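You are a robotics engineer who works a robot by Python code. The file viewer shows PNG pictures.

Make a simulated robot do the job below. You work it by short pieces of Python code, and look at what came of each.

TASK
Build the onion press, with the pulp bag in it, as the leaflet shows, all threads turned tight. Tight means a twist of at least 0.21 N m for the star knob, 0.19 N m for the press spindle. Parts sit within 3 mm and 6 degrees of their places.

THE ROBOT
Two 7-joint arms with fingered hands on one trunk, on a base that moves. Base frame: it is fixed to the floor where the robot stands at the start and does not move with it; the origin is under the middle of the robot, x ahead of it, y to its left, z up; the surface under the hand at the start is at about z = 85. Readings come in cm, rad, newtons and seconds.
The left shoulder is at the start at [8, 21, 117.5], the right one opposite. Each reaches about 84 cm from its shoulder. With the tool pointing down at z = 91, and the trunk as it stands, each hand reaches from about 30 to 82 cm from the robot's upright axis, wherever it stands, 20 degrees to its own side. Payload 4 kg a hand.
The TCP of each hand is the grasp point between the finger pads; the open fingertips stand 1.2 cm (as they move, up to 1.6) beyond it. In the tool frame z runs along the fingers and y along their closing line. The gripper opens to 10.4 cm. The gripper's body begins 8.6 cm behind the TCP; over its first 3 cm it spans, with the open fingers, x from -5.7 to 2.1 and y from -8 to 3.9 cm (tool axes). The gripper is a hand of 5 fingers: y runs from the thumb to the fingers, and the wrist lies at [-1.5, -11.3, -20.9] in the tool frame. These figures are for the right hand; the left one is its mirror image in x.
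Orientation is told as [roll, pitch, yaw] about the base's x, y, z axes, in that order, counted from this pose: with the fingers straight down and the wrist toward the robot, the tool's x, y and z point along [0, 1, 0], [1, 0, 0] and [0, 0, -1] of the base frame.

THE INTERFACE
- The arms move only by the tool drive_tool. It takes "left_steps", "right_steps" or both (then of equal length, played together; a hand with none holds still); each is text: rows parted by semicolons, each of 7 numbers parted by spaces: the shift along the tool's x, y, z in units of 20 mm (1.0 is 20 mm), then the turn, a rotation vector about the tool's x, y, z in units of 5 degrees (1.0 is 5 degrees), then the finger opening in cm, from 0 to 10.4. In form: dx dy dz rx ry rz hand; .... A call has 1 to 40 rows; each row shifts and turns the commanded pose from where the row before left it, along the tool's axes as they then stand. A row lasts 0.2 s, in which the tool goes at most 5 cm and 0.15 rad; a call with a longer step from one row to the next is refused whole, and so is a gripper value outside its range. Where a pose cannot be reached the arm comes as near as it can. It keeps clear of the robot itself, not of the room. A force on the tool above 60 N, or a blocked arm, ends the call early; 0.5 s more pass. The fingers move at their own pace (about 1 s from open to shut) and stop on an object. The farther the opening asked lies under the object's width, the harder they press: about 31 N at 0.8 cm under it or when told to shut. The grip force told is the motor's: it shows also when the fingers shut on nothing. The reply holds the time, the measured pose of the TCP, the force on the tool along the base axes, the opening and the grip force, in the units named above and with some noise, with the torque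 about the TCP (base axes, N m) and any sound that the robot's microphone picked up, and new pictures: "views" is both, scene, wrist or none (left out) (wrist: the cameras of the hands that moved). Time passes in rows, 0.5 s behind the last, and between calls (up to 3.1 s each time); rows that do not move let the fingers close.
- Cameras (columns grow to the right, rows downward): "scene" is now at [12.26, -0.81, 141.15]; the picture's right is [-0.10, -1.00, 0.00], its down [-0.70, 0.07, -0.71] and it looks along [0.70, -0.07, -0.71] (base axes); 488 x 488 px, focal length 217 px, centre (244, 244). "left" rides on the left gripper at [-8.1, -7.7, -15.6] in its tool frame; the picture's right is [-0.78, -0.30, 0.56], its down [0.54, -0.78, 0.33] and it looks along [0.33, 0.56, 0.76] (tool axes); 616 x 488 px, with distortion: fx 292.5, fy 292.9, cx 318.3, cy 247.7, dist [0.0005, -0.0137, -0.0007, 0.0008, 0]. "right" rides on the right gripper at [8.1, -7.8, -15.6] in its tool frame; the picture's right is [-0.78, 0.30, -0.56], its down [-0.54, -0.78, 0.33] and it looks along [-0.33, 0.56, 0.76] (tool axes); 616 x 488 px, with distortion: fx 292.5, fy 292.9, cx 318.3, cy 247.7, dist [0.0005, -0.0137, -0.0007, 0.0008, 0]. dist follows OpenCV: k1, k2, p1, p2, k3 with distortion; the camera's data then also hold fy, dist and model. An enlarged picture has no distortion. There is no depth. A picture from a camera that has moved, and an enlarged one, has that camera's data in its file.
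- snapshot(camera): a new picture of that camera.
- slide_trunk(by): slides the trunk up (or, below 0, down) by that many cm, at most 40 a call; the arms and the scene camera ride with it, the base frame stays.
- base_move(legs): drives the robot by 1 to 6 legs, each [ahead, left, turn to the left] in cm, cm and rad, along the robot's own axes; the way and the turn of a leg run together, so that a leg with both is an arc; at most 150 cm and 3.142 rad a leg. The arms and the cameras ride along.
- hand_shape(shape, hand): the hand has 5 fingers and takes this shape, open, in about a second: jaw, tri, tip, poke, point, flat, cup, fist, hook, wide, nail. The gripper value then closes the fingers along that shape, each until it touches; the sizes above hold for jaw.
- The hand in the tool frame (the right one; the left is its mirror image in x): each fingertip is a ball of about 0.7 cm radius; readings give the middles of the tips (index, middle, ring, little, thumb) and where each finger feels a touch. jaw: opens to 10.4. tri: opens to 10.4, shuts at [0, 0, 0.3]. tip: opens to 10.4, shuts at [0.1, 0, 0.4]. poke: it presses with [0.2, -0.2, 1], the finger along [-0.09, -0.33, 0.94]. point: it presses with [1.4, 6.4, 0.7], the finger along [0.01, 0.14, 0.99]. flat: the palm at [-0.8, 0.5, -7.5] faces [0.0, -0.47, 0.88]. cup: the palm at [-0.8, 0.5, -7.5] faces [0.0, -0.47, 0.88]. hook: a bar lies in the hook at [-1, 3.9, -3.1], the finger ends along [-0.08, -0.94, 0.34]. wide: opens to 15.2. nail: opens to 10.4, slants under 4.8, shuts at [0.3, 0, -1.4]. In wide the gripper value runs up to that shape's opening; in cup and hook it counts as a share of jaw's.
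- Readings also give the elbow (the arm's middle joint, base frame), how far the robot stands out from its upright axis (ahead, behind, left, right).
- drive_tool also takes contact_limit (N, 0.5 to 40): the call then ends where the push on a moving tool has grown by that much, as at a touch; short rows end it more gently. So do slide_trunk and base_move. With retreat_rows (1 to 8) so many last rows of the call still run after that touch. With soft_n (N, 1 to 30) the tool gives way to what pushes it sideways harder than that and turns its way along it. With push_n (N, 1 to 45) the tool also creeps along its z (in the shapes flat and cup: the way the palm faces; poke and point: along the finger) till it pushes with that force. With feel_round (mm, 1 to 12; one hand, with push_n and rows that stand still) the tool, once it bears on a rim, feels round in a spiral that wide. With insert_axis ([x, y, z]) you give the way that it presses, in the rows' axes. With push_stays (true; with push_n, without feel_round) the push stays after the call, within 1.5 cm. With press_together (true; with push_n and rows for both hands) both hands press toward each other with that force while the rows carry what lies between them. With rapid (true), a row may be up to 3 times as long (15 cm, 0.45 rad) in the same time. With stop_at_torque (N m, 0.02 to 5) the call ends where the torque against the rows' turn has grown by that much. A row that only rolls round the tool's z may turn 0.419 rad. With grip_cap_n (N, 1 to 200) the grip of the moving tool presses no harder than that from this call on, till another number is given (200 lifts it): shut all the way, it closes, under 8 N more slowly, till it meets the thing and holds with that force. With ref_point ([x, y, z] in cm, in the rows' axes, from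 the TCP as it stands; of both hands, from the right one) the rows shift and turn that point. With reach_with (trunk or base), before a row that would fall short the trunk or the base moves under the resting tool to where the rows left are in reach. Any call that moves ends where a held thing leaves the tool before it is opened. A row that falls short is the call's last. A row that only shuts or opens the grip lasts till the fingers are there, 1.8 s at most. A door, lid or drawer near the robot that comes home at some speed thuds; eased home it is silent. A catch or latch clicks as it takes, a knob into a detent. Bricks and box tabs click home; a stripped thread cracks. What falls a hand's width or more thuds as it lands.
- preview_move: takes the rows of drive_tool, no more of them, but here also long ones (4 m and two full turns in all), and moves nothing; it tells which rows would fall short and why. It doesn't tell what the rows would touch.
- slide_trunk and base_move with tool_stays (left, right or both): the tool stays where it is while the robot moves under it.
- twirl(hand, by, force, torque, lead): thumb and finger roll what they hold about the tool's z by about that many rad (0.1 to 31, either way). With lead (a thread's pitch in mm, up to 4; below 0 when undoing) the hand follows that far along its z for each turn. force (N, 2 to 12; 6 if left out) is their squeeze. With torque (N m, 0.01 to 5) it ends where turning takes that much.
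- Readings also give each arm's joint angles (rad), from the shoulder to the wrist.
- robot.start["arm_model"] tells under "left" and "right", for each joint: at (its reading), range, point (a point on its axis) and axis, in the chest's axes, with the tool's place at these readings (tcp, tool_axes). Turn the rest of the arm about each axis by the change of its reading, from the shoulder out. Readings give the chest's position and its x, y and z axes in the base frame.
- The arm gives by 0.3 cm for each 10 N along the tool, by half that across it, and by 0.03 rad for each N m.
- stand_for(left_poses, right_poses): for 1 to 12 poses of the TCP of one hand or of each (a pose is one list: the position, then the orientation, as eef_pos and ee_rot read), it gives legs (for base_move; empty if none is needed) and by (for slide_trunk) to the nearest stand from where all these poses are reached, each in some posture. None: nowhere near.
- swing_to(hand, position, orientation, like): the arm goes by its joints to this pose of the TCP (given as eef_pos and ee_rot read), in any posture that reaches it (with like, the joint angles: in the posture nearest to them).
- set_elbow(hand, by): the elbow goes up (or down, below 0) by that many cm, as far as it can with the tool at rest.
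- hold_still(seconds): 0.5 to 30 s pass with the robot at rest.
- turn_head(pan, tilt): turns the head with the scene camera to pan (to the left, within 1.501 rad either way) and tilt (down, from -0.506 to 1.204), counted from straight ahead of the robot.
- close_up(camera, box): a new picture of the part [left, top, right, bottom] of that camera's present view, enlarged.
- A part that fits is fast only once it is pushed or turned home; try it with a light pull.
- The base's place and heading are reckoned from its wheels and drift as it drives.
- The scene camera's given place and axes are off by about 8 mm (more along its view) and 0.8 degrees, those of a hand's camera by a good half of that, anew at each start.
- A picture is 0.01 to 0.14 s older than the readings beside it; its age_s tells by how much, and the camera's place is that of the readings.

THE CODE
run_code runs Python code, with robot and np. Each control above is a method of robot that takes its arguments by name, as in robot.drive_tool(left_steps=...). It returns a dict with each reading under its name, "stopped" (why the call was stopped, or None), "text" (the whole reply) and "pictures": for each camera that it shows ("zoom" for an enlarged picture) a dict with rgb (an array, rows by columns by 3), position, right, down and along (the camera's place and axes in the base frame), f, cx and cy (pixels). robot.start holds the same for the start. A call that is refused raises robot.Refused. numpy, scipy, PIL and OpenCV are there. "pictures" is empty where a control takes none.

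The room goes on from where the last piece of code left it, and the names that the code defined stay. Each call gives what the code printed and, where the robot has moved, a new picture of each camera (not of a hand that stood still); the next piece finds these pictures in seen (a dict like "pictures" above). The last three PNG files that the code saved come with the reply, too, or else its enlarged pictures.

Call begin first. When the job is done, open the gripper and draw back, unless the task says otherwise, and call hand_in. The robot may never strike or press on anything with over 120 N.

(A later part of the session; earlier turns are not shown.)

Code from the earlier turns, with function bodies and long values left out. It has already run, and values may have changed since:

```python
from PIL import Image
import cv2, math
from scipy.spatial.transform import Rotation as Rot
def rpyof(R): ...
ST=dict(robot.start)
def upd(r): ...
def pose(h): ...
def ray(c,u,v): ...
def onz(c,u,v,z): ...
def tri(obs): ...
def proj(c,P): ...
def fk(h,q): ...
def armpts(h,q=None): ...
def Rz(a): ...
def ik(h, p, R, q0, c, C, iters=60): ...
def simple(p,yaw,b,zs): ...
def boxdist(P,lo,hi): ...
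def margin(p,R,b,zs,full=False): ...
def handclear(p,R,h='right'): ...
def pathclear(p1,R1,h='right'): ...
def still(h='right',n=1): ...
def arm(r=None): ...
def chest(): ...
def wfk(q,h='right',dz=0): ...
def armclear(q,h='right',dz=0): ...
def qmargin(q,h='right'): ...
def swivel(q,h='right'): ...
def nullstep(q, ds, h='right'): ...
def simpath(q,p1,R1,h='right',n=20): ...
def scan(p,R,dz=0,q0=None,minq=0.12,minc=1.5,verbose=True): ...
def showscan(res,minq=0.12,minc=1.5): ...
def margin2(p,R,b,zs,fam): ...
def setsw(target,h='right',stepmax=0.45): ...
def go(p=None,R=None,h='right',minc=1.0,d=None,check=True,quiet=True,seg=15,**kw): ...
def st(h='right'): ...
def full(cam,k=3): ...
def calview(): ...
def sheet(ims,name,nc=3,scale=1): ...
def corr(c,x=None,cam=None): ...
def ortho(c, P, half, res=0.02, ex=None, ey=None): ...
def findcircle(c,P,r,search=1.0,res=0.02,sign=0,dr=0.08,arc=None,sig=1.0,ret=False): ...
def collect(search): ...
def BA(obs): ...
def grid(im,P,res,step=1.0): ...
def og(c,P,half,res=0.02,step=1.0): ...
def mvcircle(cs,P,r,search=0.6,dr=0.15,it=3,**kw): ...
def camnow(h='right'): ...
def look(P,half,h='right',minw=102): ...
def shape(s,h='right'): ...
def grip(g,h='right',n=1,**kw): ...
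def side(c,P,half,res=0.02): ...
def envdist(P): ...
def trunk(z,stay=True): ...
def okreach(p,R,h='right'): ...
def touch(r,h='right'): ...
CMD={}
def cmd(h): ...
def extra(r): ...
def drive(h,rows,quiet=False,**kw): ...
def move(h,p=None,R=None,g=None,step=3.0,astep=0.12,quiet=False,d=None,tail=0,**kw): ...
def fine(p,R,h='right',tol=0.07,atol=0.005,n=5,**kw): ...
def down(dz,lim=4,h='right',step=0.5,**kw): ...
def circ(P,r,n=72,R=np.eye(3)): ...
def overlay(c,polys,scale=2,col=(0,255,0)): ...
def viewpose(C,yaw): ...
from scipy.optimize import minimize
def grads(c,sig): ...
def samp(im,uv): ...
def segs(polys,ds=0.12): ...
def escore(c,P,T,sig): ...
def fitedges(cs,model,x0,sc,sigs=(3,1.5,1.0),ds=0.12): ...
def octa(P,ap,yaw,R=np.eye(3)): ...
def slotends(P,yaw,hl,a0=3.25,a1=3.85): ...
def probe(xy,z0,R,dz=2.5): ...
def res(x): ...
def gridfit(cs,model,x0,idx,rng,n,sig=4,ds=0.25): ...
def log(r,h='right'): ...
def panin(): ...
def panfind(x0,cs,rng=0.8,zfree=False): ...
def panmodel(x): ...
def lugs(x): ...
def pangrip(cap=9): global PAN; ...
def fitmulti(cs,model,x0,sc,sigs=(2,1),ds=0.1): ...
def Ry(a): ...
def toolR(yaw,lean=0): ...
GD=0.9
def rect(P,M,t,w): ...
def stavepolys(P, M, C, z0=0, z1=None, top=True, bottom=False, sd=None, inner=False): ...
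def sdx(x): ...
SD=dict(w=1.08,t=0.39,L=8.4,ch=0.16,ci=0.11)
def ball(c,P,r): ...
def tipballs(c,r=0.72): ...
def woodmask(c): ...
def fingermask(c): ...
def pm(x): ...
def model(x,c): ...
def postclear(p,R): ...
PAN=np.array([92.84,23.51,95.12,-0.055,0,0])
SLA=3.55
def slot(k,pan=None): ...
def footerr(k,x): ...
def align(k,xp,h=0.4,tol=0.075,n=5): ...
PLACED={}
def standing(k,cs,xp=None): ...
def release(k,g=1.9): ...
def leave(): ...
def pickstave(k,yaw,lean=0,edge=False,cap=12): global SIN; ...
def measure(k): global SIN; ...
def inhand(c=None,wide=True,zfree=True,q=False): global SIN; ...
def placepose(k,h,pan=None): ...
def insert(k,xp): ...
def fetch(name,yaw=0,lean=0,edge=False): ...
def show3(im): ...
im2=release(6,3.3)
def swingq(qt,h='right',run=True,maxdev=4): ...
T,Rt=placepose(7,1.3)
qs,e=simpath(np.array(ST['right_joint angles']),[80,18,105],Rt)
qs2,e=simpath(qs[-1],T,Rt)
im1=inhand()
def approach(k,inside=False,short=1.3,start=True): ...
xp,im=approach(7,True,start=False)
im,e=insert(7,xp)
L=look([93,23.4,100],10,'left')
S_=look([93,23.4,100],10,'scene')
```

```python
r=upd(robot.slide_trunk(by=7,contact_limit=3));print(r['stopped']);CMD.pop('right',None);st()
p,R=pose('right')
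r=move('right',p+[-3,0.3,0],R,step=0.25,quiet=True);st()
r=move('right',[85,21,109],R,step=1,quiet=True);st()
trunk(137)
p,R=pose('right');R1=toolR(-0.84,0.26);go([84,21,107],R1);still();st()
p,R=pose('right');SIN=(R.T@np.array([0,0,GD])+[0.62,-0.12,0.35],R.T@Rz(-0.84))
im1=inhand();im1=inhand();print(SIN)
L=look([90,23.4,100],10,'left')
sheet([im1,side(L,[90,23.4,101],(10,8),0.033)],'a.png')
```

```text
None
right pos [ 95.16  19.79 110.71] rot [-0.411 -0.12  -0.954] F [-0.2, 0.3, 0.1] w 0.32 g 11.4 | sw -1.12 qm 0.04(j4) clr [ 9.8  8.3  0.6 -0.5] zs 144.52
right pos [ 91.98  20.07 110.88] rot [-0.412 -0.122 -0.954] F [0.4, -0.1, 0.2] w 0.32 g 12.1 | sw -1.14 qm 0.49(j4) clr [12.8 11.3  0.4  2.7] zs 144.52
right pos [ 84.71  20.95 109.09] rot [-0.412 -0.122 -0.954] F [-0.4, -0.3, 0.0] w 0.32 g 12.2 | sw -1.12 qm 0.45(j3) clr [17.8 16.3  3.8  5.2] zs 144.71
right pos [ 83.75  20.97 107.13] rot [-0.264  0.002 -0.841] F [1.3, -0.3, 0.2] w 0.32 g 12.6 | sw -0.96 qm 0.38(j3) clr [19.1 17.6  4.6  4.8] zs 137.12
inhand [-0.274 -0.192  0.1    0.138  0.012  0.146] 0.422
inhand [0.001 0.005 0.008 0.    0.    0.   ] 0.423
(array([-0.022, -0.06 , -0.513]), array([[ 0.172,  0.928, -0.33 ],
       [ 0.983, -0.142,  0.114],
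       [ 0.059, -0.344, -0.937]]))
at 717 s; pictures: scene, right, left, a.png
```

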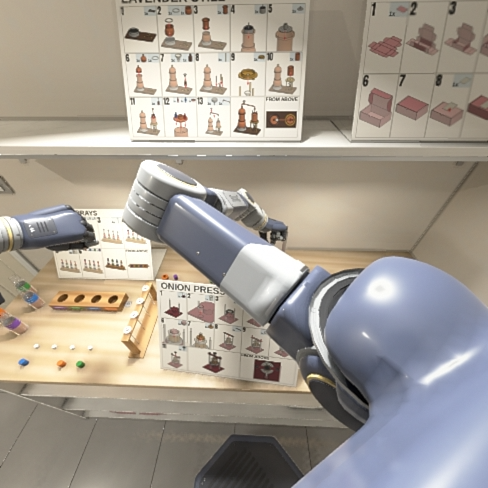

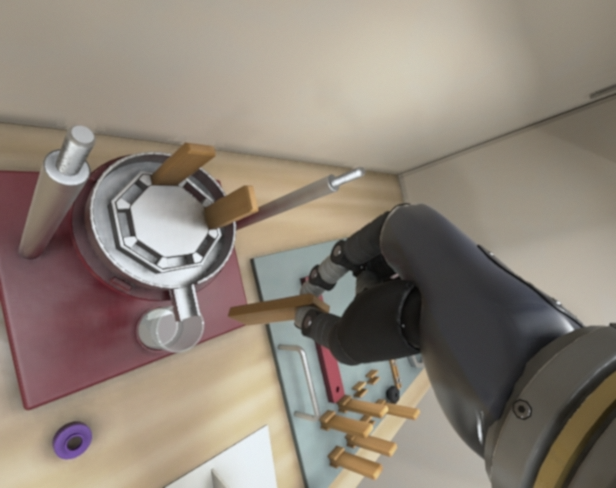

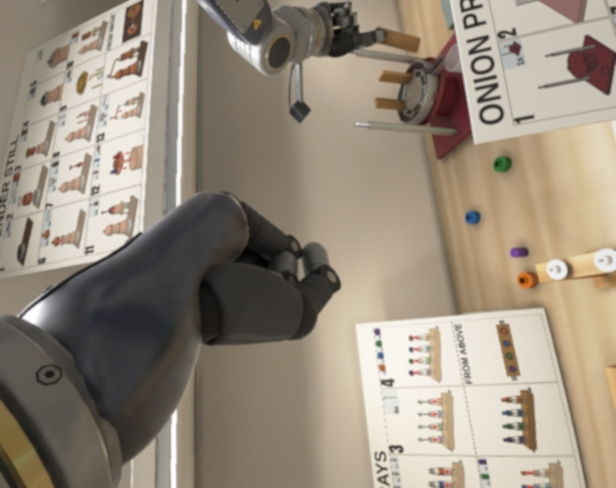

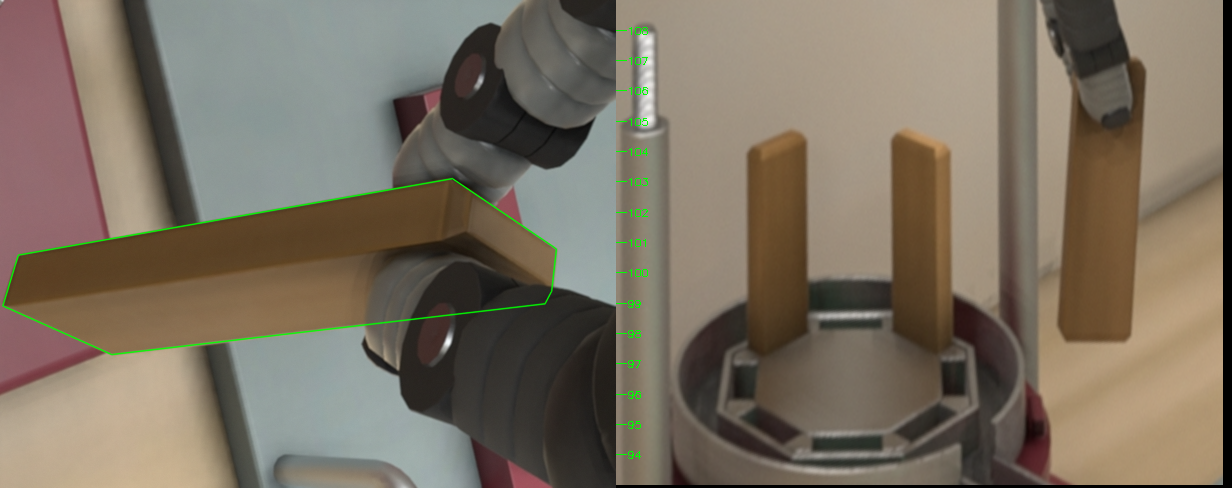

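```python
def swingpose(p1,R1,seed,h='right',run=True,minc=2,zlow=None):
    q0=np.array(ST[h+'_joint angles']);c,C=chest()
    qt,e=ik(h,p1,R1,seed,c,C,100);path=[q0+t*(qt-q0) for t in np.linspace(0,1,21)]
    P=np.array([wfk(q,h)[0] for q in path]);foot=np.array([wfk(q,h)[0]+wfk(q,h)[1]@[-2,0,8] for q in path]);cl=np.min([armclear(q,h) for q in path],0)
    print('e',round(e,2),'qt',qt,'sw',round(swivel(qt),2),'tcp box',P.min(0).round(1),P.max(0).round(1),'foot box',foot.min(0).round(1),foot.max(0).round(1),cl.round(1))
    if run and e<0.1 and cl.min()>minc and foot[:,0].max()<86 and foot[:,2].min()>96:
        r=upd(robot.swing_to(hand=h,position=[float(x) for x in p1],orientation=[float(x) for x in rpyof(R1)],like=[float(x) for x in qt]));CMD.pop(h,None);print(extra(r),r[h+'_joint angles']);return True
    return False
go([78,17,107],None);st();print(ST['right_joint angles'])
ok=swingpose([78,17,107],toolR(0.3,0.26),[0.1,1.3,1.8,1.9,-0.6,-1.3,-1.5]);st()
```

```text
right pos [ 77.92  16.86 107.15] rot [-0.262  0.002 -0.841] F [0.7, 1.0, -0.2] w 0.32 g 11.4 | sw -0.90 qm 0.32(j2) clr [20.7 19.2  7.5  6.6] zs 137.12
[-0.136, 1.847, 2.229, 1.632, 0.398, 0.483, -2.262]
e 0.0 qt [-0.231  1.279  1.759  1.941 -0.612 -1.164 -1.561] sw -1.71 tcp box [ 77.7  10.6 107. ] [ 86.4  17.  112.1] foot box [74.8  5.4 99.8] [ 88.5  13.9 105.9] [16.8 15.3  7.5  6.4]
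right pos [ 77.92  16.86 107.15] rot [-0.262  0.002 -0.841] F [0.7, 1.0, -0.2] w 0.32 g 11.4 | sw -0.90 qm 0.32(j2) clr [20.7 19.2  7.5  6.6] zs 137.12
at 718 s; pictures: scene, right
```

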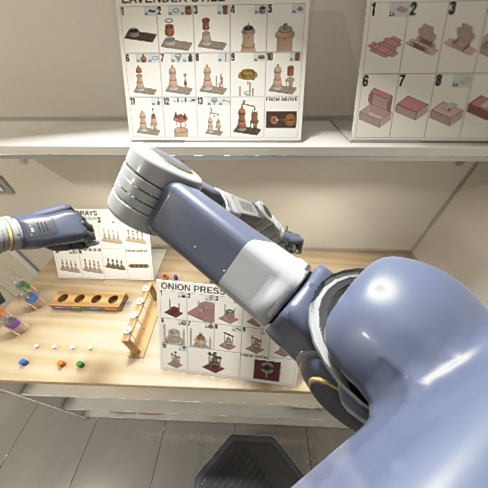

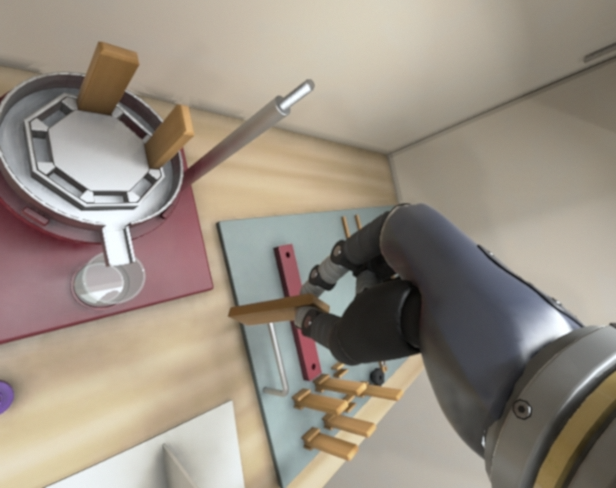

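```python
go([75,12,107],None);st()
ok=swingpose([75,12,107],toolR(0.2,0.26),[0.1,1.3,1.8,1.9,-0.6,-1.3,-1.5]);st();assert ok
still();im1=inhand();print(ST['right_fingertips'])
def align(k,xp,h=0.4,tol=0.075,n=4):
    # only small, bounded corrections; the tool's orientation stays
    for i in range(n):
        e=footerr(k,xp)-[0,0,h]
        if np.linalg.norm(e[:2])>0.6: raise RuntimeError(f'too far off {e}')
        r=move('right',cmd('right')[0]-e*[0.85,0.85,1],None,step=0.4,quiet=True,tail=2,contact_limit=3)
        if r['stopped'] or r['short']: raise RuntimeError('touch in align')
        xp,im=measure(k)
        if np.linalg.norm(footerr(k,xp)[:2])<tol: break
    return xp,im
xp,im=approach(5,False)
sheet([im1]+show3(im)[::2],'a.png',scale=0.8)
```

```text
right pos [ 74.81  11.88 107.12] rot [-0.264  0.002 -0.841] F [0.2, 0.1, -0.5] w 0.32 g 11.6 | sw -0.84 qm 0.25(j2) clr [19.  17.5  8.9  8. ] zs 137.17
e 0.01 qt [-0.133  1.249  1.783  2.029 -0.551 -1.236 -1.624] sw -1.74 tcp box [ 74.9   5.4 107. ] [ 82.   12.  111.4] foot box [71.9  0.1 99.8] [ 83.5   9.  105.2] [14.8 13.3  8.9  6.2]
Traceback (most recent call last):
  File "code81", line 3, in <module>
    ok=swingpose([75,12,107],toolR(0.2,0.26),[0.1,1.3,1.8,1.9,-0.6,-1.3,-1.5]);st();assert ok
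  File "code80", line 8, in swingpose
    r=upd(robot.swing_to(hand=h,position=[float(x) for x in p1],orientation=[float(x) for x in rpyof(R1)],like=[float(x) for x in qt]));CMD.pop(h,None);print(extra(r),r[h+'_joint angles']);return True
          ~~~~~~~~~~~~~~^^^^^^^^^^^^^^^^^^^^^^^^^^^^^^^^^^^^^^^^^^^^^^^^^^^^^^^^^^^^^^^^^^^^^^^^^^^^^^^^^^^^^^^^^^^^^^^^^^^^^^^^^^^^^^
Refused: it found no way there; nothing moved
at 719 s; pictures: scene, right
```

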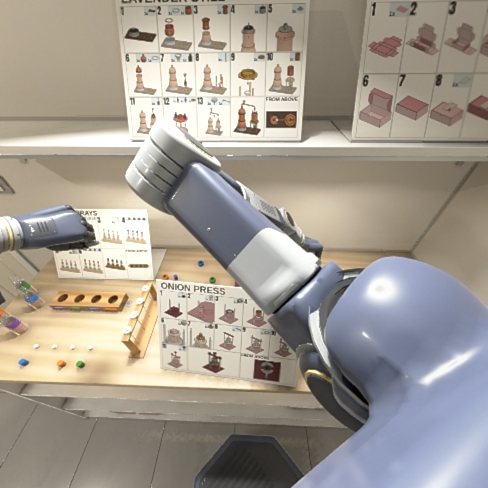

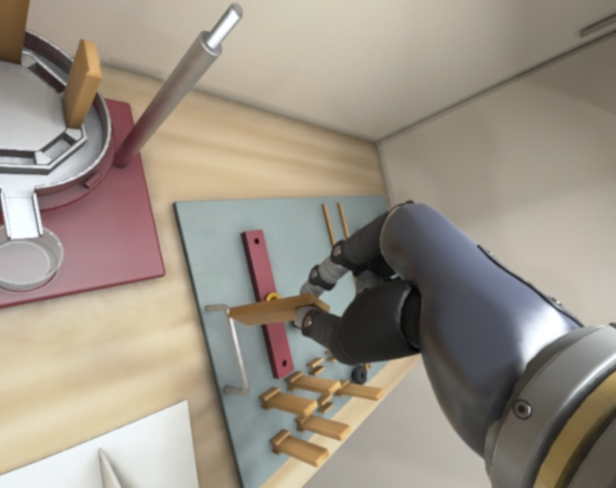

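```python
def jointpath(qt,n=4,h='right'):
    q0=np.array(ST[h+'_joint angles']);qt=np.array(qt);off=pose(h)[0]-wfk(q0,h)[0]
    for t in np.linspace(0,1,n+1)[1:]:
        q=q0+t*(qt-q0);p,R,_,_=wfk(q,h)
        r=upd(robot.swing_to(hand=h,position=[float(x) for x in p+off],orientation=[float(x) for x in rpyof(R)],like=[float(x) for x in q]));CMD.pop(h,None);print(extra(r),r[h+'_joint angles'],r[h+'_eef_pos'])
jointpath([-0.133,1.249,1.783,2.029,-0.551,-1.236,-1.624],4);st()
still();im1=inhand();print(ST['right_fingertips'])
Image.fromarray(im1).resize((308,244)).save('a.png')
```

```text
[] [-0.059, 1.745, 2.155, 1.848, 0.147, -0.087, -2.171] [79.15, 6.22, 109.9]
[] [-0.079, 1.604, 2.044, 1.911, -0.061, -0.464, -2.039] [81.88, 6.2, 111.39]
[] [-0.131, 1.318, 1.869, 1.969, -0.302, -0.89, -1.714] [80.47, 8.97, 109.44]
[] [-0.145, 1.192, 1.747, 2.044, -0.529, -1.286, -1.576] [74.7, 12.25, 107.14]
right pos [ 74.7   12.25 107.14] rot [-0.256  0.     0.204] F [-0.5, 0.2, -0.1] w 0.28 g 11.6 | sw -1.82 qm 0.52(j4) clr [13.7 12.2 11.6  6.8] zs 137.09
inhand [-0.166  0.147  0.001 -0.005  0.002  0.013] 0.44
[[0.79, 0.61, 0.41], [-0.92, -0.15, -5.9], [-2.52, -0.42, -6.62], [-3.64, -0.55, -7.03], [0.51, -0.98, 0.34]]
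at 724 s; pictures: scene, right, a.png
```

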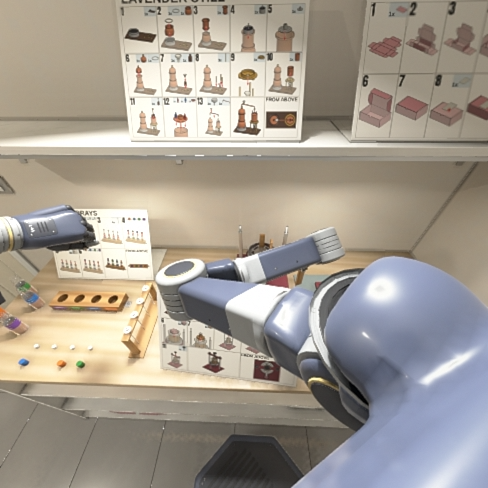

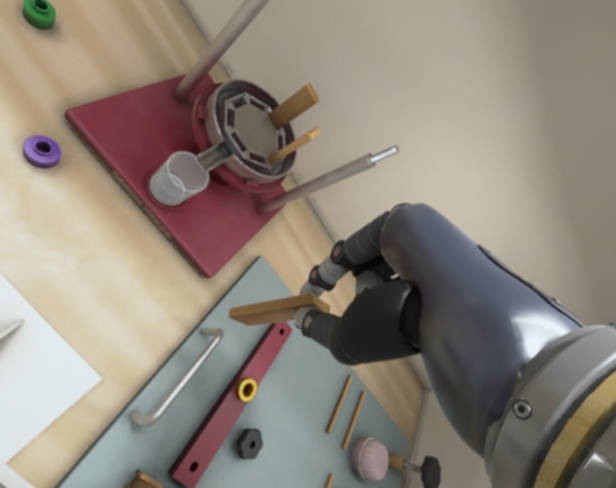

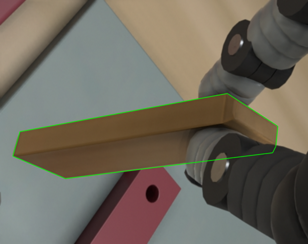

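```python
def occluded(C,Q):
    occ=np.zeros(len(Q),bool)
    for k,(P,M) in PLACED.items():
        o=M.T@(np.array(C)-P);d=(Q-np.array(C))@M;lo=np.array([-0.55,-1.25,-8.4]);hi=np.array([0.55,1.25,0.15])
        with np.errstate(divide='ignore',invalid='ignore'):
            t1=(lo-o)/d;t2=(hi-o)/d
        tn=np.minimum(t1,t2).max(1);tf=np.maximum(t1,t2).min(1);occ|=(tn<tf)&(tn<0.97)
    return occ
def inhand2(c):
    global SIN
    p,R=pose('right');P0=p+R@SIN[0];M0=R@SIN[1];G=P0-M0[:,2]*GD
    def pm(x):
        M=Rot.from_rotvec(x[2:5]).as_matrix()@M0;return G+[x[0],x[1],0]+M[:,2]*GD,M
    sc=np.array([.04,.04,.006,.006,.015]);pri=np.array([.3,.3,.04,.04,.08])
    def f(y,sig):
        x=y*sc;Q,T=segs(stavepolys(*pm(x),c['position']),0.12);v=~occluded(c['position'],Q)
        return -escore(c,Q[v],T[v],sig)+0.012*((x/pri)**2).sum()
    res=[]
    for d in ([0,0],[4,0],[-4,0],[0,4],[0,-4]):
        y=np.r_[d,0,0,0.]
        for sig in (4,2,1.5):
            o=minimize(f,y,args=(sig,),method='Nelder-Mead',options=dict(initial_simplex=np.vstack([y,y+np.eye(5)*sig/2]),xatol=0.05,fatol=1e-4,maxfev=200));y=o.x
        res.append((o.fun,y))
    s,y=min(res,key=lambda t:t[0]);P,M=pm(y*sc);SIN=(R.T@(P-p),R.T@M);return -s,y*sc
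def measure(k):
    still();p,R=pose('right');cp=look(PAN[:3],[5.5,5.5,0.5])
    x,s=fitedges([cp],lambda x:panmodel(x)[:-1],PAN+[0.1,0.03,0,0,0,0],[.05,.05,0,.01,0,0],sigs=(4,2,1))
    P0=p+R@SIN[0];c=look(P0+[0,0,-5],[2,2,5.2]);s2,dx=inhand2(c)
    P=p+R@SIN[0];M=R@SIN[1];foot=P-M[:,2]*SD['L'];S,a=slot(k,x)
    print('pan',x[[0,1,3]],round(s,2),round(s2,2),'dx',dx,'foot-slot',foot-S,'tilt',M[:2,2],'yaw',round(float(np.angle(np.exp(2j*(math.atan2(M[1,0],M[0,0])-a)))/2),3))
    im=overlay(c,stavepolys(P,M,c['position'])+[rect(S,Rz(a),0.45,1.145),rect([foot[0],foot[1],S[2]],M,0.39,1.08)],1)
    return x,im
def align(k,xp,h=0.4,tol=0.08,n=4):
    for i in range(n):
        e=footerr(k,xp)-[0,0,h]
        if np.linalg.norm(e[:2])>0.6: raise RuntimeError(f'too far off {e}')
        r=move('right',cmd('right')[0]-e*[0.85,0.85,1],None,step=0.4,quiet=True,tail=2,contact_limit=3)
        if r['stopped'] or r['short']: raise RuntimeError('touch in align')
        xp,im=measure(k)
        if np.linalg.norm(footerr(k,xp)[:2])<tol: break
    return xp,im
xp,im=approach(5,False)
sheet(show3(im)[::2],'a.png',scale=0.8)
```

```text
target [ 90.58   20.999 104.366] [-0.333 -0.118  0.574] post clearance 2.68
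swivel -1.76
pan [92.852 23.408 -0.054] 0.35 0.34 dx [-0.082  0.047 -0.006 -0.003  0.009] foot-slot [-0.947 -0.718  1.324] tilt [-0.003  0.005] yaw 0.01
right pos [ 89.71  20.17 104.39] rot [-0.332 -0.118  0.575] F [-0.9, -0.4, -0.1] w 0.28 g 12.0 | sw -1.56 qm 0.73(j3) clr [15.7 14.2 10.9  4.7] zs 137.8
pan [92.818 23.545 -0.057] 0.35 0.42 dx [ 0.185  0.09  -0.004 -0.001  0.006] foot-slot [ 0.12  -0.009  0.967] tilt [-0.002  0.001] yaw 0.008
at 737 s; pictures: scene, right, left, a.png
```

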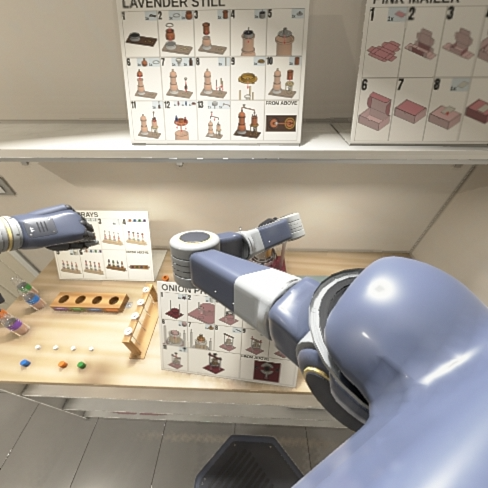

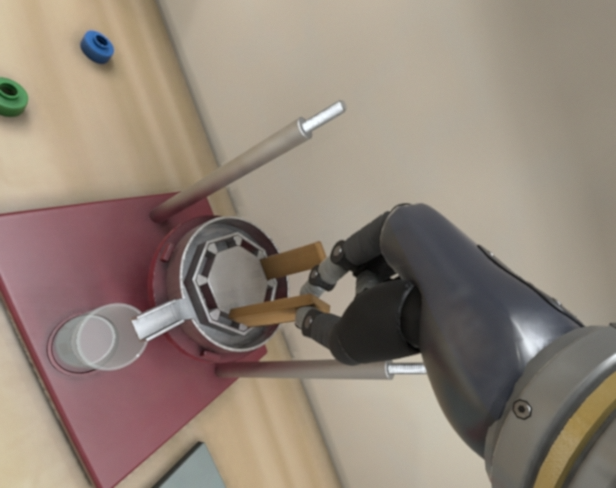

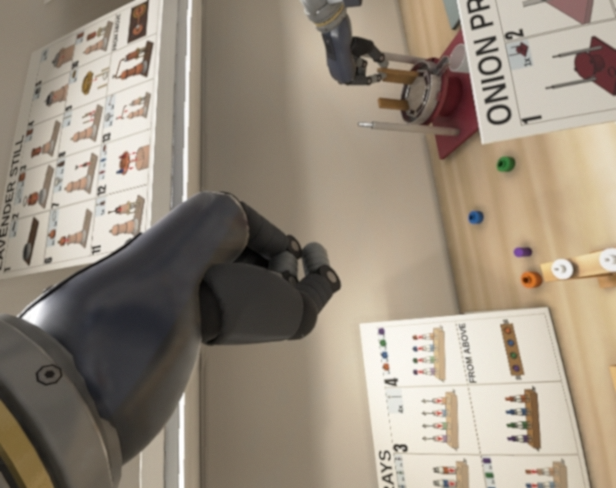

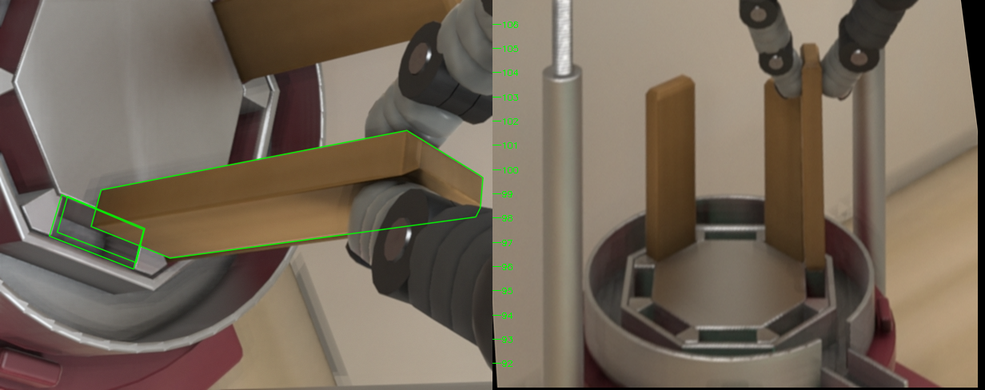

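```python
im,e=insert(5,xp)
assert e[2]<-1.1
im2=release(5,1.9)
for k,yw in ((7,-0.84),(1,0.73),(3,-0.84),(2,-0.055),(4,-0.055)):
    S,a=slot(k);print(k,[(l,round(min(postclear(S+[0,0,z],toolR(yw,l)) for z in (6.4,8,9.3)),2),round(min(handclear(S+[0,0,z],toolR(yw,l))[1:].min() for z in (6.4,8,9.3)),1)) for l in (-0.1,0,0.1,0.2)])
L=look([93,23.4,98],8,'left')
sheet([im2,side(L,[93,23.4,99],(10,8),0.033)],'a.png',scale=0.6)
```

```text
pan [92.8   23.494 -0.057] 0.35 0.4 dx [-0.258  0.041 -0.002 -0.006  0.004] foot-slot [0.014 0.021 0.477] tilt [-0.007  0.002] yaw 0.011
  >> stopped in row 15 (right hand): the force on the tool changed by as much as was asked; the commanded pose now lies on the row's line, as far along as the tool got
t=741.7 right pos [90.5, 20.91, 101.75] rot [-0.324, -0.121, 0.564] F [0.4, 1.1, 0.5] T [-0.02, -0.01, 0.0] w 0.28 g 12.0 stop: stopped in row 15 (right hand): the force on the tool changed by as much as was asked; the commanded pose now lies on the row's line, as far along as the tool got
foot [-0.136  0.091 -1.313] ['right_touch: [[0.73, 0.26, 0.37], -, -, -, [0.53, -0.47, 0.32]]']
standing 5: top [ 89.608  21.285 102.622] height 7.5 tilt [-0.025  0.009] 0.439
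7 [(-0.1, np.float64(-0.71), np.float64(0.7)), (0, np.float64(0.06), np.float64(1.5)), (0.1, np.float64(0.84), np.float64(2.3)), (0.2, np.float64(1.53), np.float64(2.2))]
1 [(-0.1, np.float64(4.22), np.float64(3.0)), (0, np.float64(3.48), np.float64(3.6)), (0.1, np.float64(2.75), np.float64(3.7)), (0.2, np.float64(2.0), np.float64(3.3))]
3 [(-0.1, np.float64(3.91), np.float64(4.2)), (0, np.float64(3.31), np.float64(3.8)), (0.1, np.float64(2.62), np.float64(3.1)), (0.2, np.float64(1.68), np.float64(2.2))]
2 [(-0.1, np.float64(3.26), np.float64(3.8)), (0, np.float64(2.4), np.float64(3.4)), (0.1, np.float64(1.56), np.float64(2.8)), (0.2, np.float64(0.68), np.float64(1.9))]
4 [(-0.1, np.float64(1.86), np.float64(3.2)), (0, np.float64(2.56), np.float64(4.0)), (0.1, np.float64(3.31), np.float64(4.8)), (0.2, np.float64(4.05), np.float64(5.7))]
at 745 s; pictures: scene, right, a.png
```

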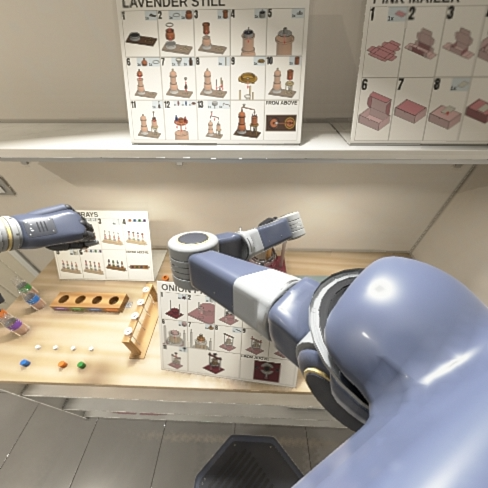

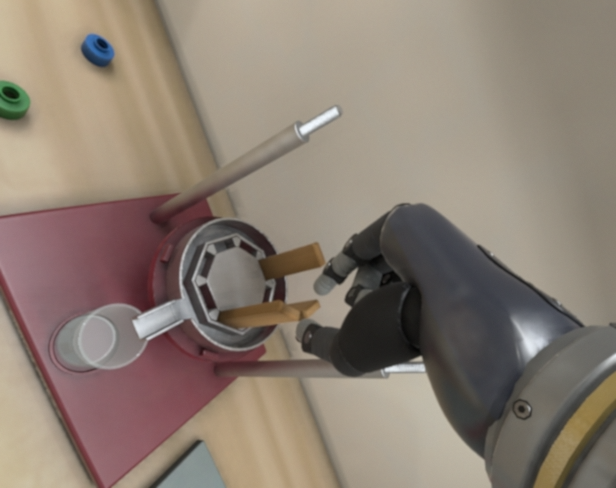

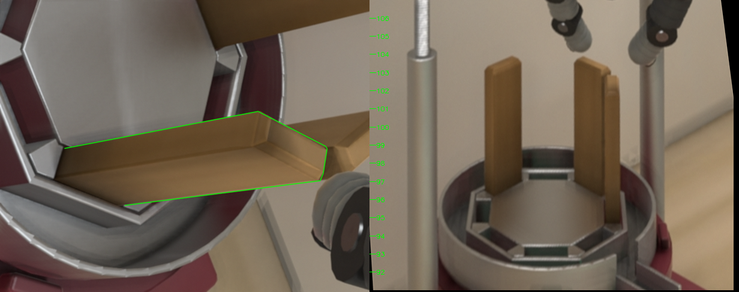

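```python
def nominal(k):
    S,a=slot(k);PLACED[k]=(S+[0.05,0,6.95],Rz(a))
for k in list(PLACED): nominal(k)
def release(k,g=1.9):
    r=grip(g,n=2,quiet=True);r=move('right',d=[0,0,2.8],step=0.7,quiet=True,tail=1,contact_limit=3)
    if r['stopped']: raise RuntimeError('touch on lift')
    nominal(k)
def leave():
    p,R=pose('right');go([85,min(max(p[1],21),25),max(p[2],105)],R,minc=0.5)
    go([83,22,105],toolR(0.1));go([78,14,105],toolR(0.1))
def fetch(name,yaw=0,lean=0,edge=False,cap=8):
    leave();go([72,-2,104],[0,0,0]);trunk(143)
    if not -1.8<swivel(ST['right_joint angles'])<-1.3: setsw(-1.55)
    if edge: go([64,-8,103],[0,0,-1.2])
    im0=pickstave(name,yaw,lean,edge,cap)
    go([76,-4,105],None);still();im1=inhand();return im0,im1
def approach(k,inside=False,short=1.3):
    T,Rt=placepose(k,1.3);S,a=slot(k);rad=np.array([np.cos(a),np.sin(a),0]);pc=min(postclear(T+[0,0,-d],Rt) for d in (0,1.5,3));print('target',T,rpyof(Rt),'post clearance',round(pc,2))
    assert pc>0.3
    yw=math.atan2(Rt[1,1],Rt[0,1]);R1=Rz(max(0,0.1-yw))@Rt
    go([77,6,105],R1);trunk(138 if yw>-0.4 else 135)
    go([83,22,105],R1)
    if yw<-0.4: setsw(-1.85)
    elif not -1.9<swivel(ST['right_joint angles'])<-1.3: setsw(-1.65)
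    go([85,23,105],Rt)
    if inside: C=T-SLA*rad;pts=[[85,C[1]+0.7,T[2]],C+[-1,0.6,0],C,T-short*rad]
    elif short>0: pts=[[85,(T+short*rad)[1],T[2]],T+short*rad]
    else: pts=[[85,T[1],T[2]],T]
    for i,w in enumerate(pts):
        p0=pose('right')[0];assert min(postclear(p0+t*(np.array(w)-p0),Rt) for t in np.linspace(0,1,12))>0.3
        go(w,Rt,step=1.5,contact_limit=3,minc=0.3)
        if inside and i==2: xp,im=measure(k)
    xp,im=measure(k);st();print(ST['right_joint angles'])
    if short>0:
        T,Rt2=placepose(k,1.0,xp);d=(-1 if inside else 1)*rad
        if np.linalg.norm(Rot.from_matrix(Rt.T@Rt2).as_rotvec())>0.12: raise RuntimeError('large change of in-hand pose')
        move('right',T+d*short,Rt2,step=0.4,quiet=True,tail=1);r=move('right',T,Rt2,step=0.25,quiet=True,contact_limit=2.5,tail=1)
        if r['stopped']: raise RuntimeError('touch')
        xp,im=measure(k)
    return xp,im
im0,im1=fetch('b2',0,0.15)
xp,im=approach(7,True)
sheet([im1]+show3(im)[::2],'a.png',scale=0.8)
```

```text
stave [-0.183  0.135] 0.423
0.03 8.4 ['right_touch: [[0.1, 0.22, 0.49], -, -, -, [0.06, -0.62, 0.34]]']
right pos [ 60.25  -0.11 104.2 ] rot [-0.15  -0.002 -0.036] F [0.8, 1.2, 0.0] w 0.03 g 7.5 | sw -1.73 qm 0.42(j3) clr [12.7 11.2 13.2 10.5] zs 143.22
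inhand [-0.188 -0.075  0.026 -0.009  0.082 -0.014] 0.404
target [ 95.48   20.742 104.329] [-0.139 -0.083 -0.828] post clearance 1.28
swivel -1.88
pan [92.967 23.605 -0.058] 0.31 0.44 dx [-0.03   0.159 -0.006  0.002 -0.008] foot-slot [-2.566  2.507  1.371] tilt [0.002 0.009] yaw -0.001
pan [93.048 23.636 -0.056] 0.35 0.41 dx [ 0.161  0.123 -0.002 -0.     0.018] foot-slot [-1.099  1.02   1.482] tilt [0.002 0.011] yaw 0.015
right pos [ 94.47  21.69 104.51] rot [-0.141 -0.085 -0.824] F [0.1, 0.3, 0.1] w 0.03 g 7.8 | sw -1.83 qm 0.86(j4) clr [11.6 10.1  9.2  4.7] zs 135.73
[0.023, 1.264, 1.431, 0.892, -1.857, -1.012, 0.808]
pan [93.088 23.508 -0.056] 0.38 0.35 dx [ 0.021  0.299  0.013 -0.015  0.028] foot-slot [0.109 0.667 0.869] tilt [-0.018 -0.017] yaw 0.026
at 789 s; pictures: scene, right, left, a.png
```

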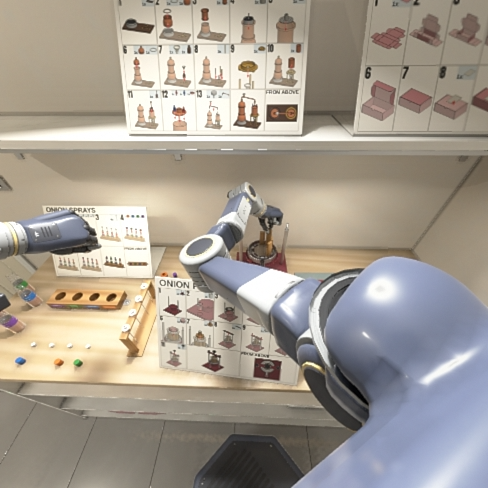

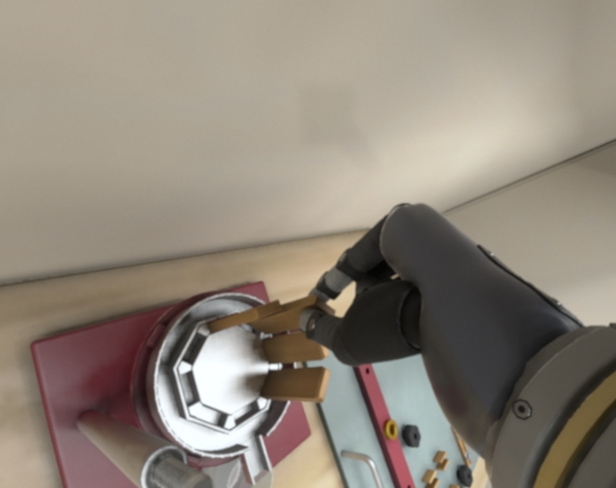

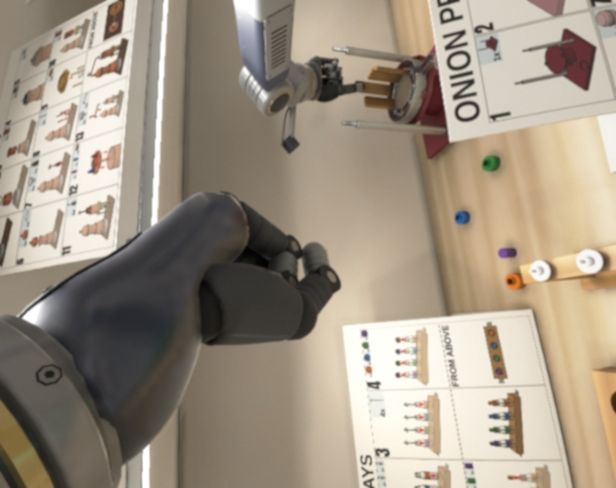

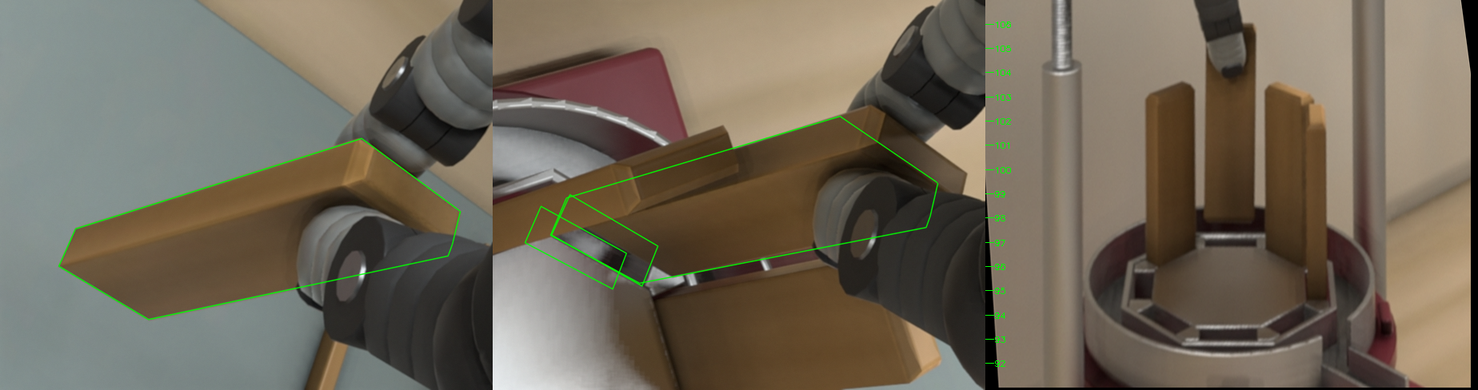

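```python
def shiftSIN(dx):
    global SIN
    p,R=pose('right');P0=p+R@SIN[0];M0=R@SIN[1];G=P0-M0[:,2]*GD;M=Rot.from_rotvec(dx[2:5]).as_matrix()@M0;SIN=(R.T@(G+[dx[0],dx[1],0]+M[:,2]*GD-p),R.T@M)
def inhand2(c):
    global SIN
    p,R=pose('right');P0=p+R@SIN[0];M0=R@SIN[1];G=P0-M0[:,2]*GD
    def pm(x):
        M=Rot.from_rotvec(x[2:5]).as_matrix()@M0;return G+[x[0],x[1],0]+M[:,2]*GD,M
    sc=np.array([.04,.04,.006,.006,.015]);pri=np.array([.3,.3,.025,.025,.06])
    def f(y,sig):
        x=y*sc;P,M=pm(x);Q,T=segs(stavepolys(P,M,c['position']),0.1);v=~occluded(c['position'],Q);e=np.abs(T@M[:,2])<0.9
        s1=escore(c,Q[v&~e],T[v&~e],sig);s2=escore(c,Q[v&e],T[v&e],sig)
        return -(0.45*s1+0.55*s2)+0.012*((x/pri)**2).sum()
    res=[]
    for d in ([0,0],[5,0],[-5,0],[0,5],[0,-5]):
        y=np.r_[d,0,0,0.]
        for sig in (4,2,1.5):
            o=minimize(f,y,args=(sig,),method='Nelder-Mead',options=dict(initial_simplex=np.vstack([y,y+np.eye(5)*sig/2]),xatol=0.05,fatol=1e-4,maxfev=200));y=o.x
        res.append((o.fun,y))
    s,y=min(res,key=lambda t:t[0]);P,M=pm(y*sc);SIN=(R.T@(P-p),R.T@M);return -s,y*sc
shiftSIN(-np.array([0.021,0.299,0.013,-0.015,0.028]))
xp,im=measure(7);print(ST['right_fingertips'],SIN[0])
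Image.fromarray(im).resize((924,732)).save('a.png')
```

```text
pan [93.09  23.507 -0.056] 0.38 0.4 dx [-0.046 -0.421  0.004  0.003 -0.002] foot-slot [-0.094 -0.124  0.857] tilt [ 0.    -0.008] yaw -0.004
[[0.13, 0.79, 0.49], [-0.77, -0.23, -5.95], [-2.46, -0.4, -6.65], [-3.72, -0.63, -6.93], [-0.02, -1.09, 0.31]] [-0.207 -0.068 -0.481]
at 789 s; pictures: scene, a.png
```

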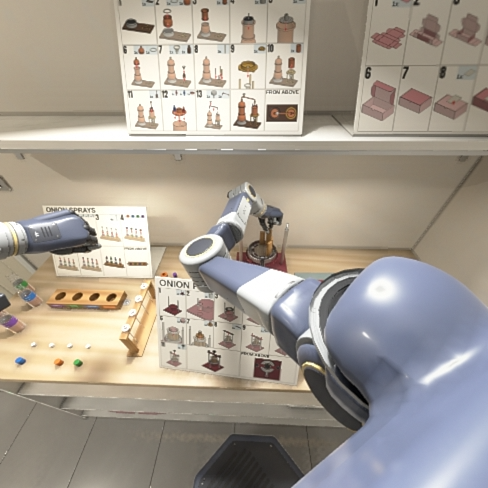

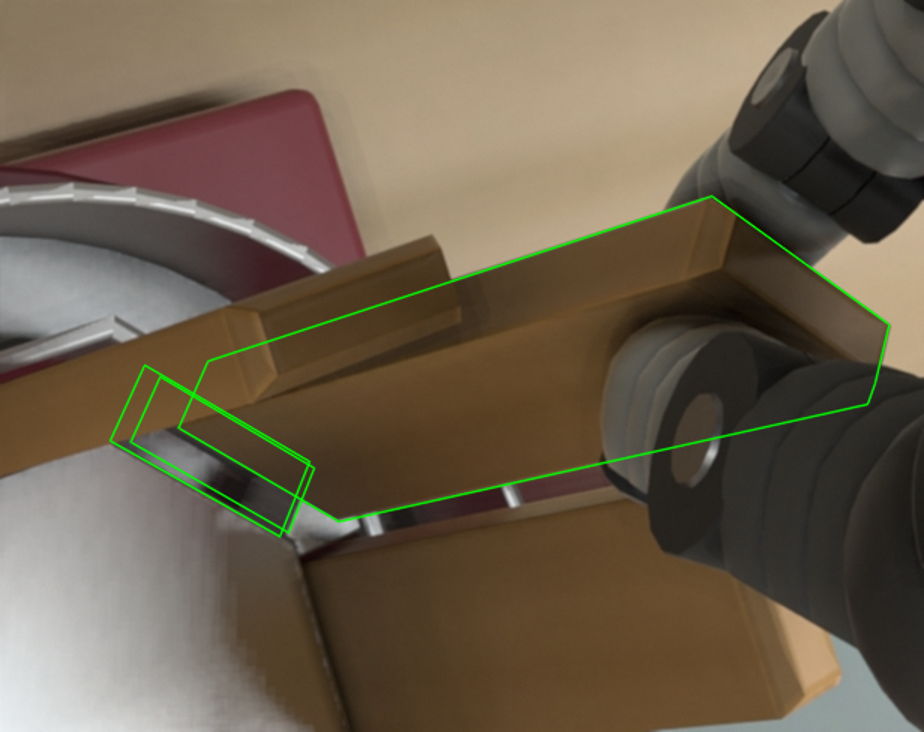

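```python
im,e=insert(7,xp)
assert e[2]<-1.1
release(7,1.9)
L=look([93,23.4,98],8,'left');imL=side(L,[93,23.4,99],(10,8),0.033)
im0,im1=fetch('f4',-np.pi/2,0.0,True,cap=10)
xp,im=approach(2,False,short=0)
sheet([imL,im1]+show3(im)[::2],'a.png',nc=4,scale=0.6)
```

```text
pan [93.117 23.621 -0.053] 0.38 0.38 dx [ 0.01   0.488 -0.006 -0.005  0.003] foot-slot [-0.039  0.105  0.667] tilt [-0.005 -0.001] yaw -0.003
pan [93.002 23.49  -0.055] 0.38 0.39 dx [-0.134 -0.368  0.009  0.005 -0.002] foot-slot [ 0.025 -0.137  0.237] tilt [-0.001 -0.01 ] yaw -0.002
pan [93.096 23.667 -0.056] 0.37 0.42 dx [-0.07  -0.046  0.018  0.008 -0.011] foot-slot [-0.121  0.041  0.3  ] tilt [ 0.008 -0.028] yaw -0.015
pan [93.099 23.601 -0.055] 0.38 0.41 dx [ 0.198  0.085 -0.002 -0.001  0.006] foot-slot [-0.01   0.035  0.369] tilt [ 0.007 -0.026] yaw -0.009
  >> stopped in row 8 (right hand): the force on the tool changed by as much as was asked; the commanded pose now lies on the row's line, as far along as the tool got
t=796.7 right pos [95.75, 20.73, 102.78] rot [-0.128, -0.078, -0.841] F [0.4, 0.0, 1.5] T [-0.04, 0.01, -0.01] w 0.07 g 8.0 stop: stopped in row 8 (right hand): the force on the tool changed by as much as was asked; the commanded pose now lies on the row's line, as far along as the tool got
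foot [ 0.065  0.109 -0.241] ['right_touch: [[0.06, 0.21, 0.41], -, -, -, [0.11, -0.51, 0.28]]']
Traceback (most recent call last):
  File "code87", line 3, in <module>
    assert e[2]<-1.1
           ^^^^^^^^^
AssertionError
at 797 s; pictures: scene, right, 1005_zoom.png, 1008_zoom.png, 1009_zoom.png
```

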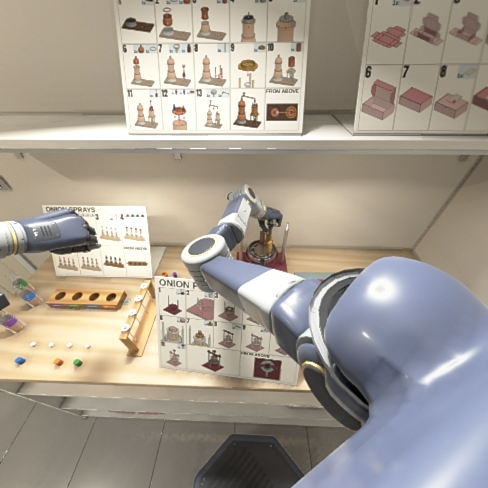

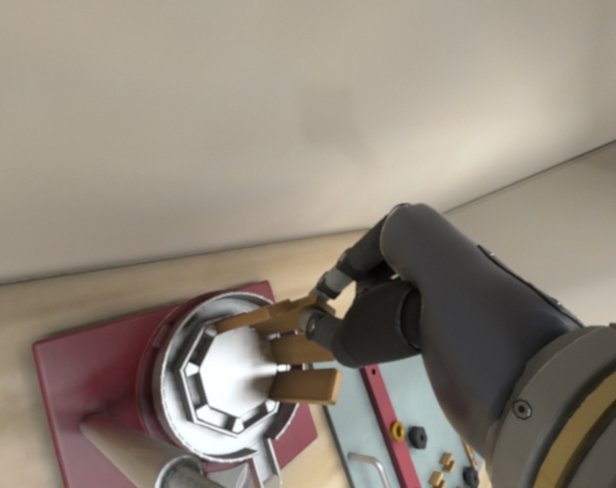

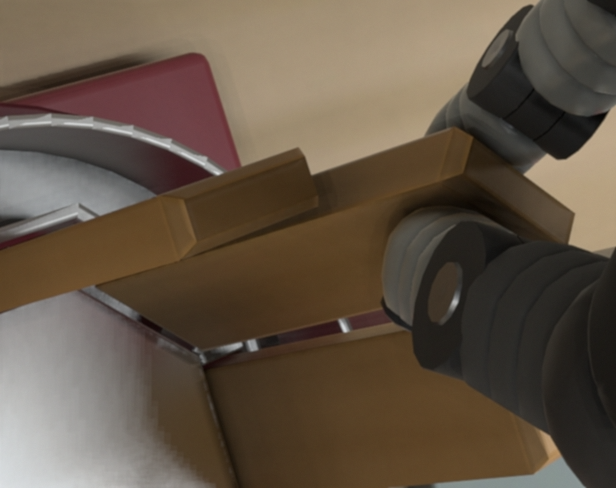

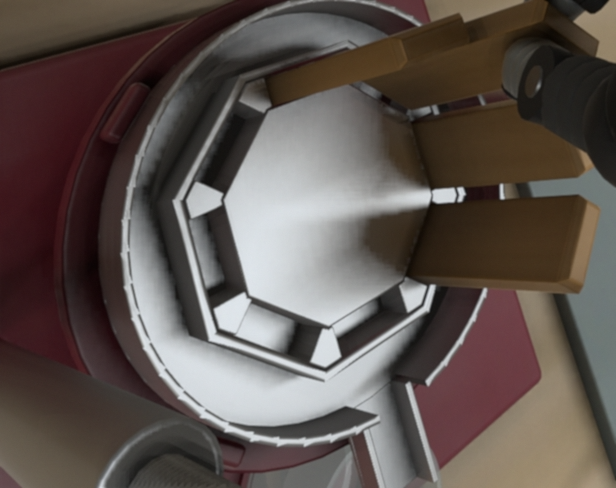

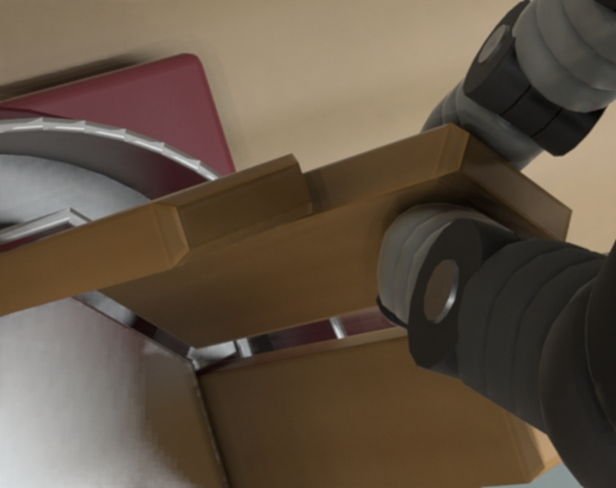

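```python
S,a=slot(7);c=look(S+[0,0,0.5],1.5);L=look(S,3,'left')
sheet([c['rgb'],side(L,S+[0,0,1],(3.7,2.9),0.012)],'a.png');print(ST['right_fingertips'])
```

```text
[[0.13, 0.79, 0.49], [-0.77, -0.23, -5.95], [-2.46, -0.4, -6.65], [-3.72, -0.63, -6.93], [0.06, -0.96, 0.27]]
at 797 s; pictures: a.png
```

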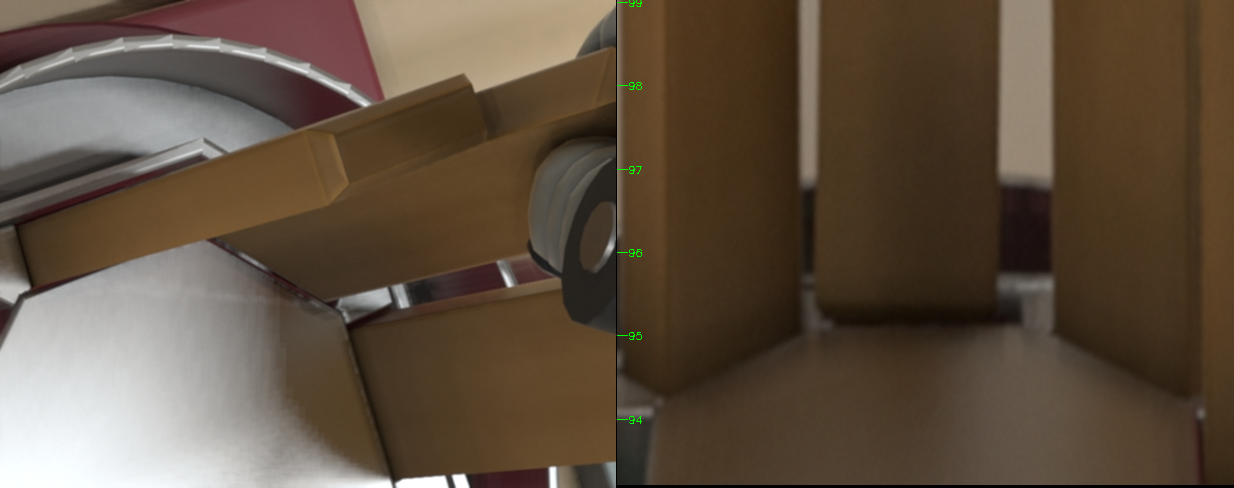

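```python
p=pose('right')[0]
move('right',p+[0,0,0.4],quiet=True);T=p+[-0.19,-0.18,0.4];fine(T,cmd('right')[1],tol=0.05,n=3)
L=look(S,3,'left');i1=side(L,S+[0,0,1],(3.7,2.9),0.012)
r=down(2.0,3.0,step=0.12);print(footerr(7,xp))
c=look(S+[0,0,0.5],1.5);L=look(S,3,'left')
sheet([i1,c['rgb'],side(L,S+[0,0,1],(3.7,2.9),0.012)],'a.png',scale=0.6)
```

```text
>> stopped in row 16 (right hand): the force on the tool changed by as much as was asked; the commanded pose now lies on the row's line, as far along as the tool got
t=803.8 right pos [95.59, 20.34, 101.62] rot [-0.127, -0.078, -0.841] F [-0.7, 0.2, 0.3] T [-0.02, 0.02, 0.02] w 0.01 g 8.1 stop: stopped in row 16 (right hand): the force on the tool changed by as much as was asked; the commanded pose now lies on the row's line, as far along as the tool got
[-0.077 -0.181 -1.401]
at 804 s; pictures: scene, right, a.png
```

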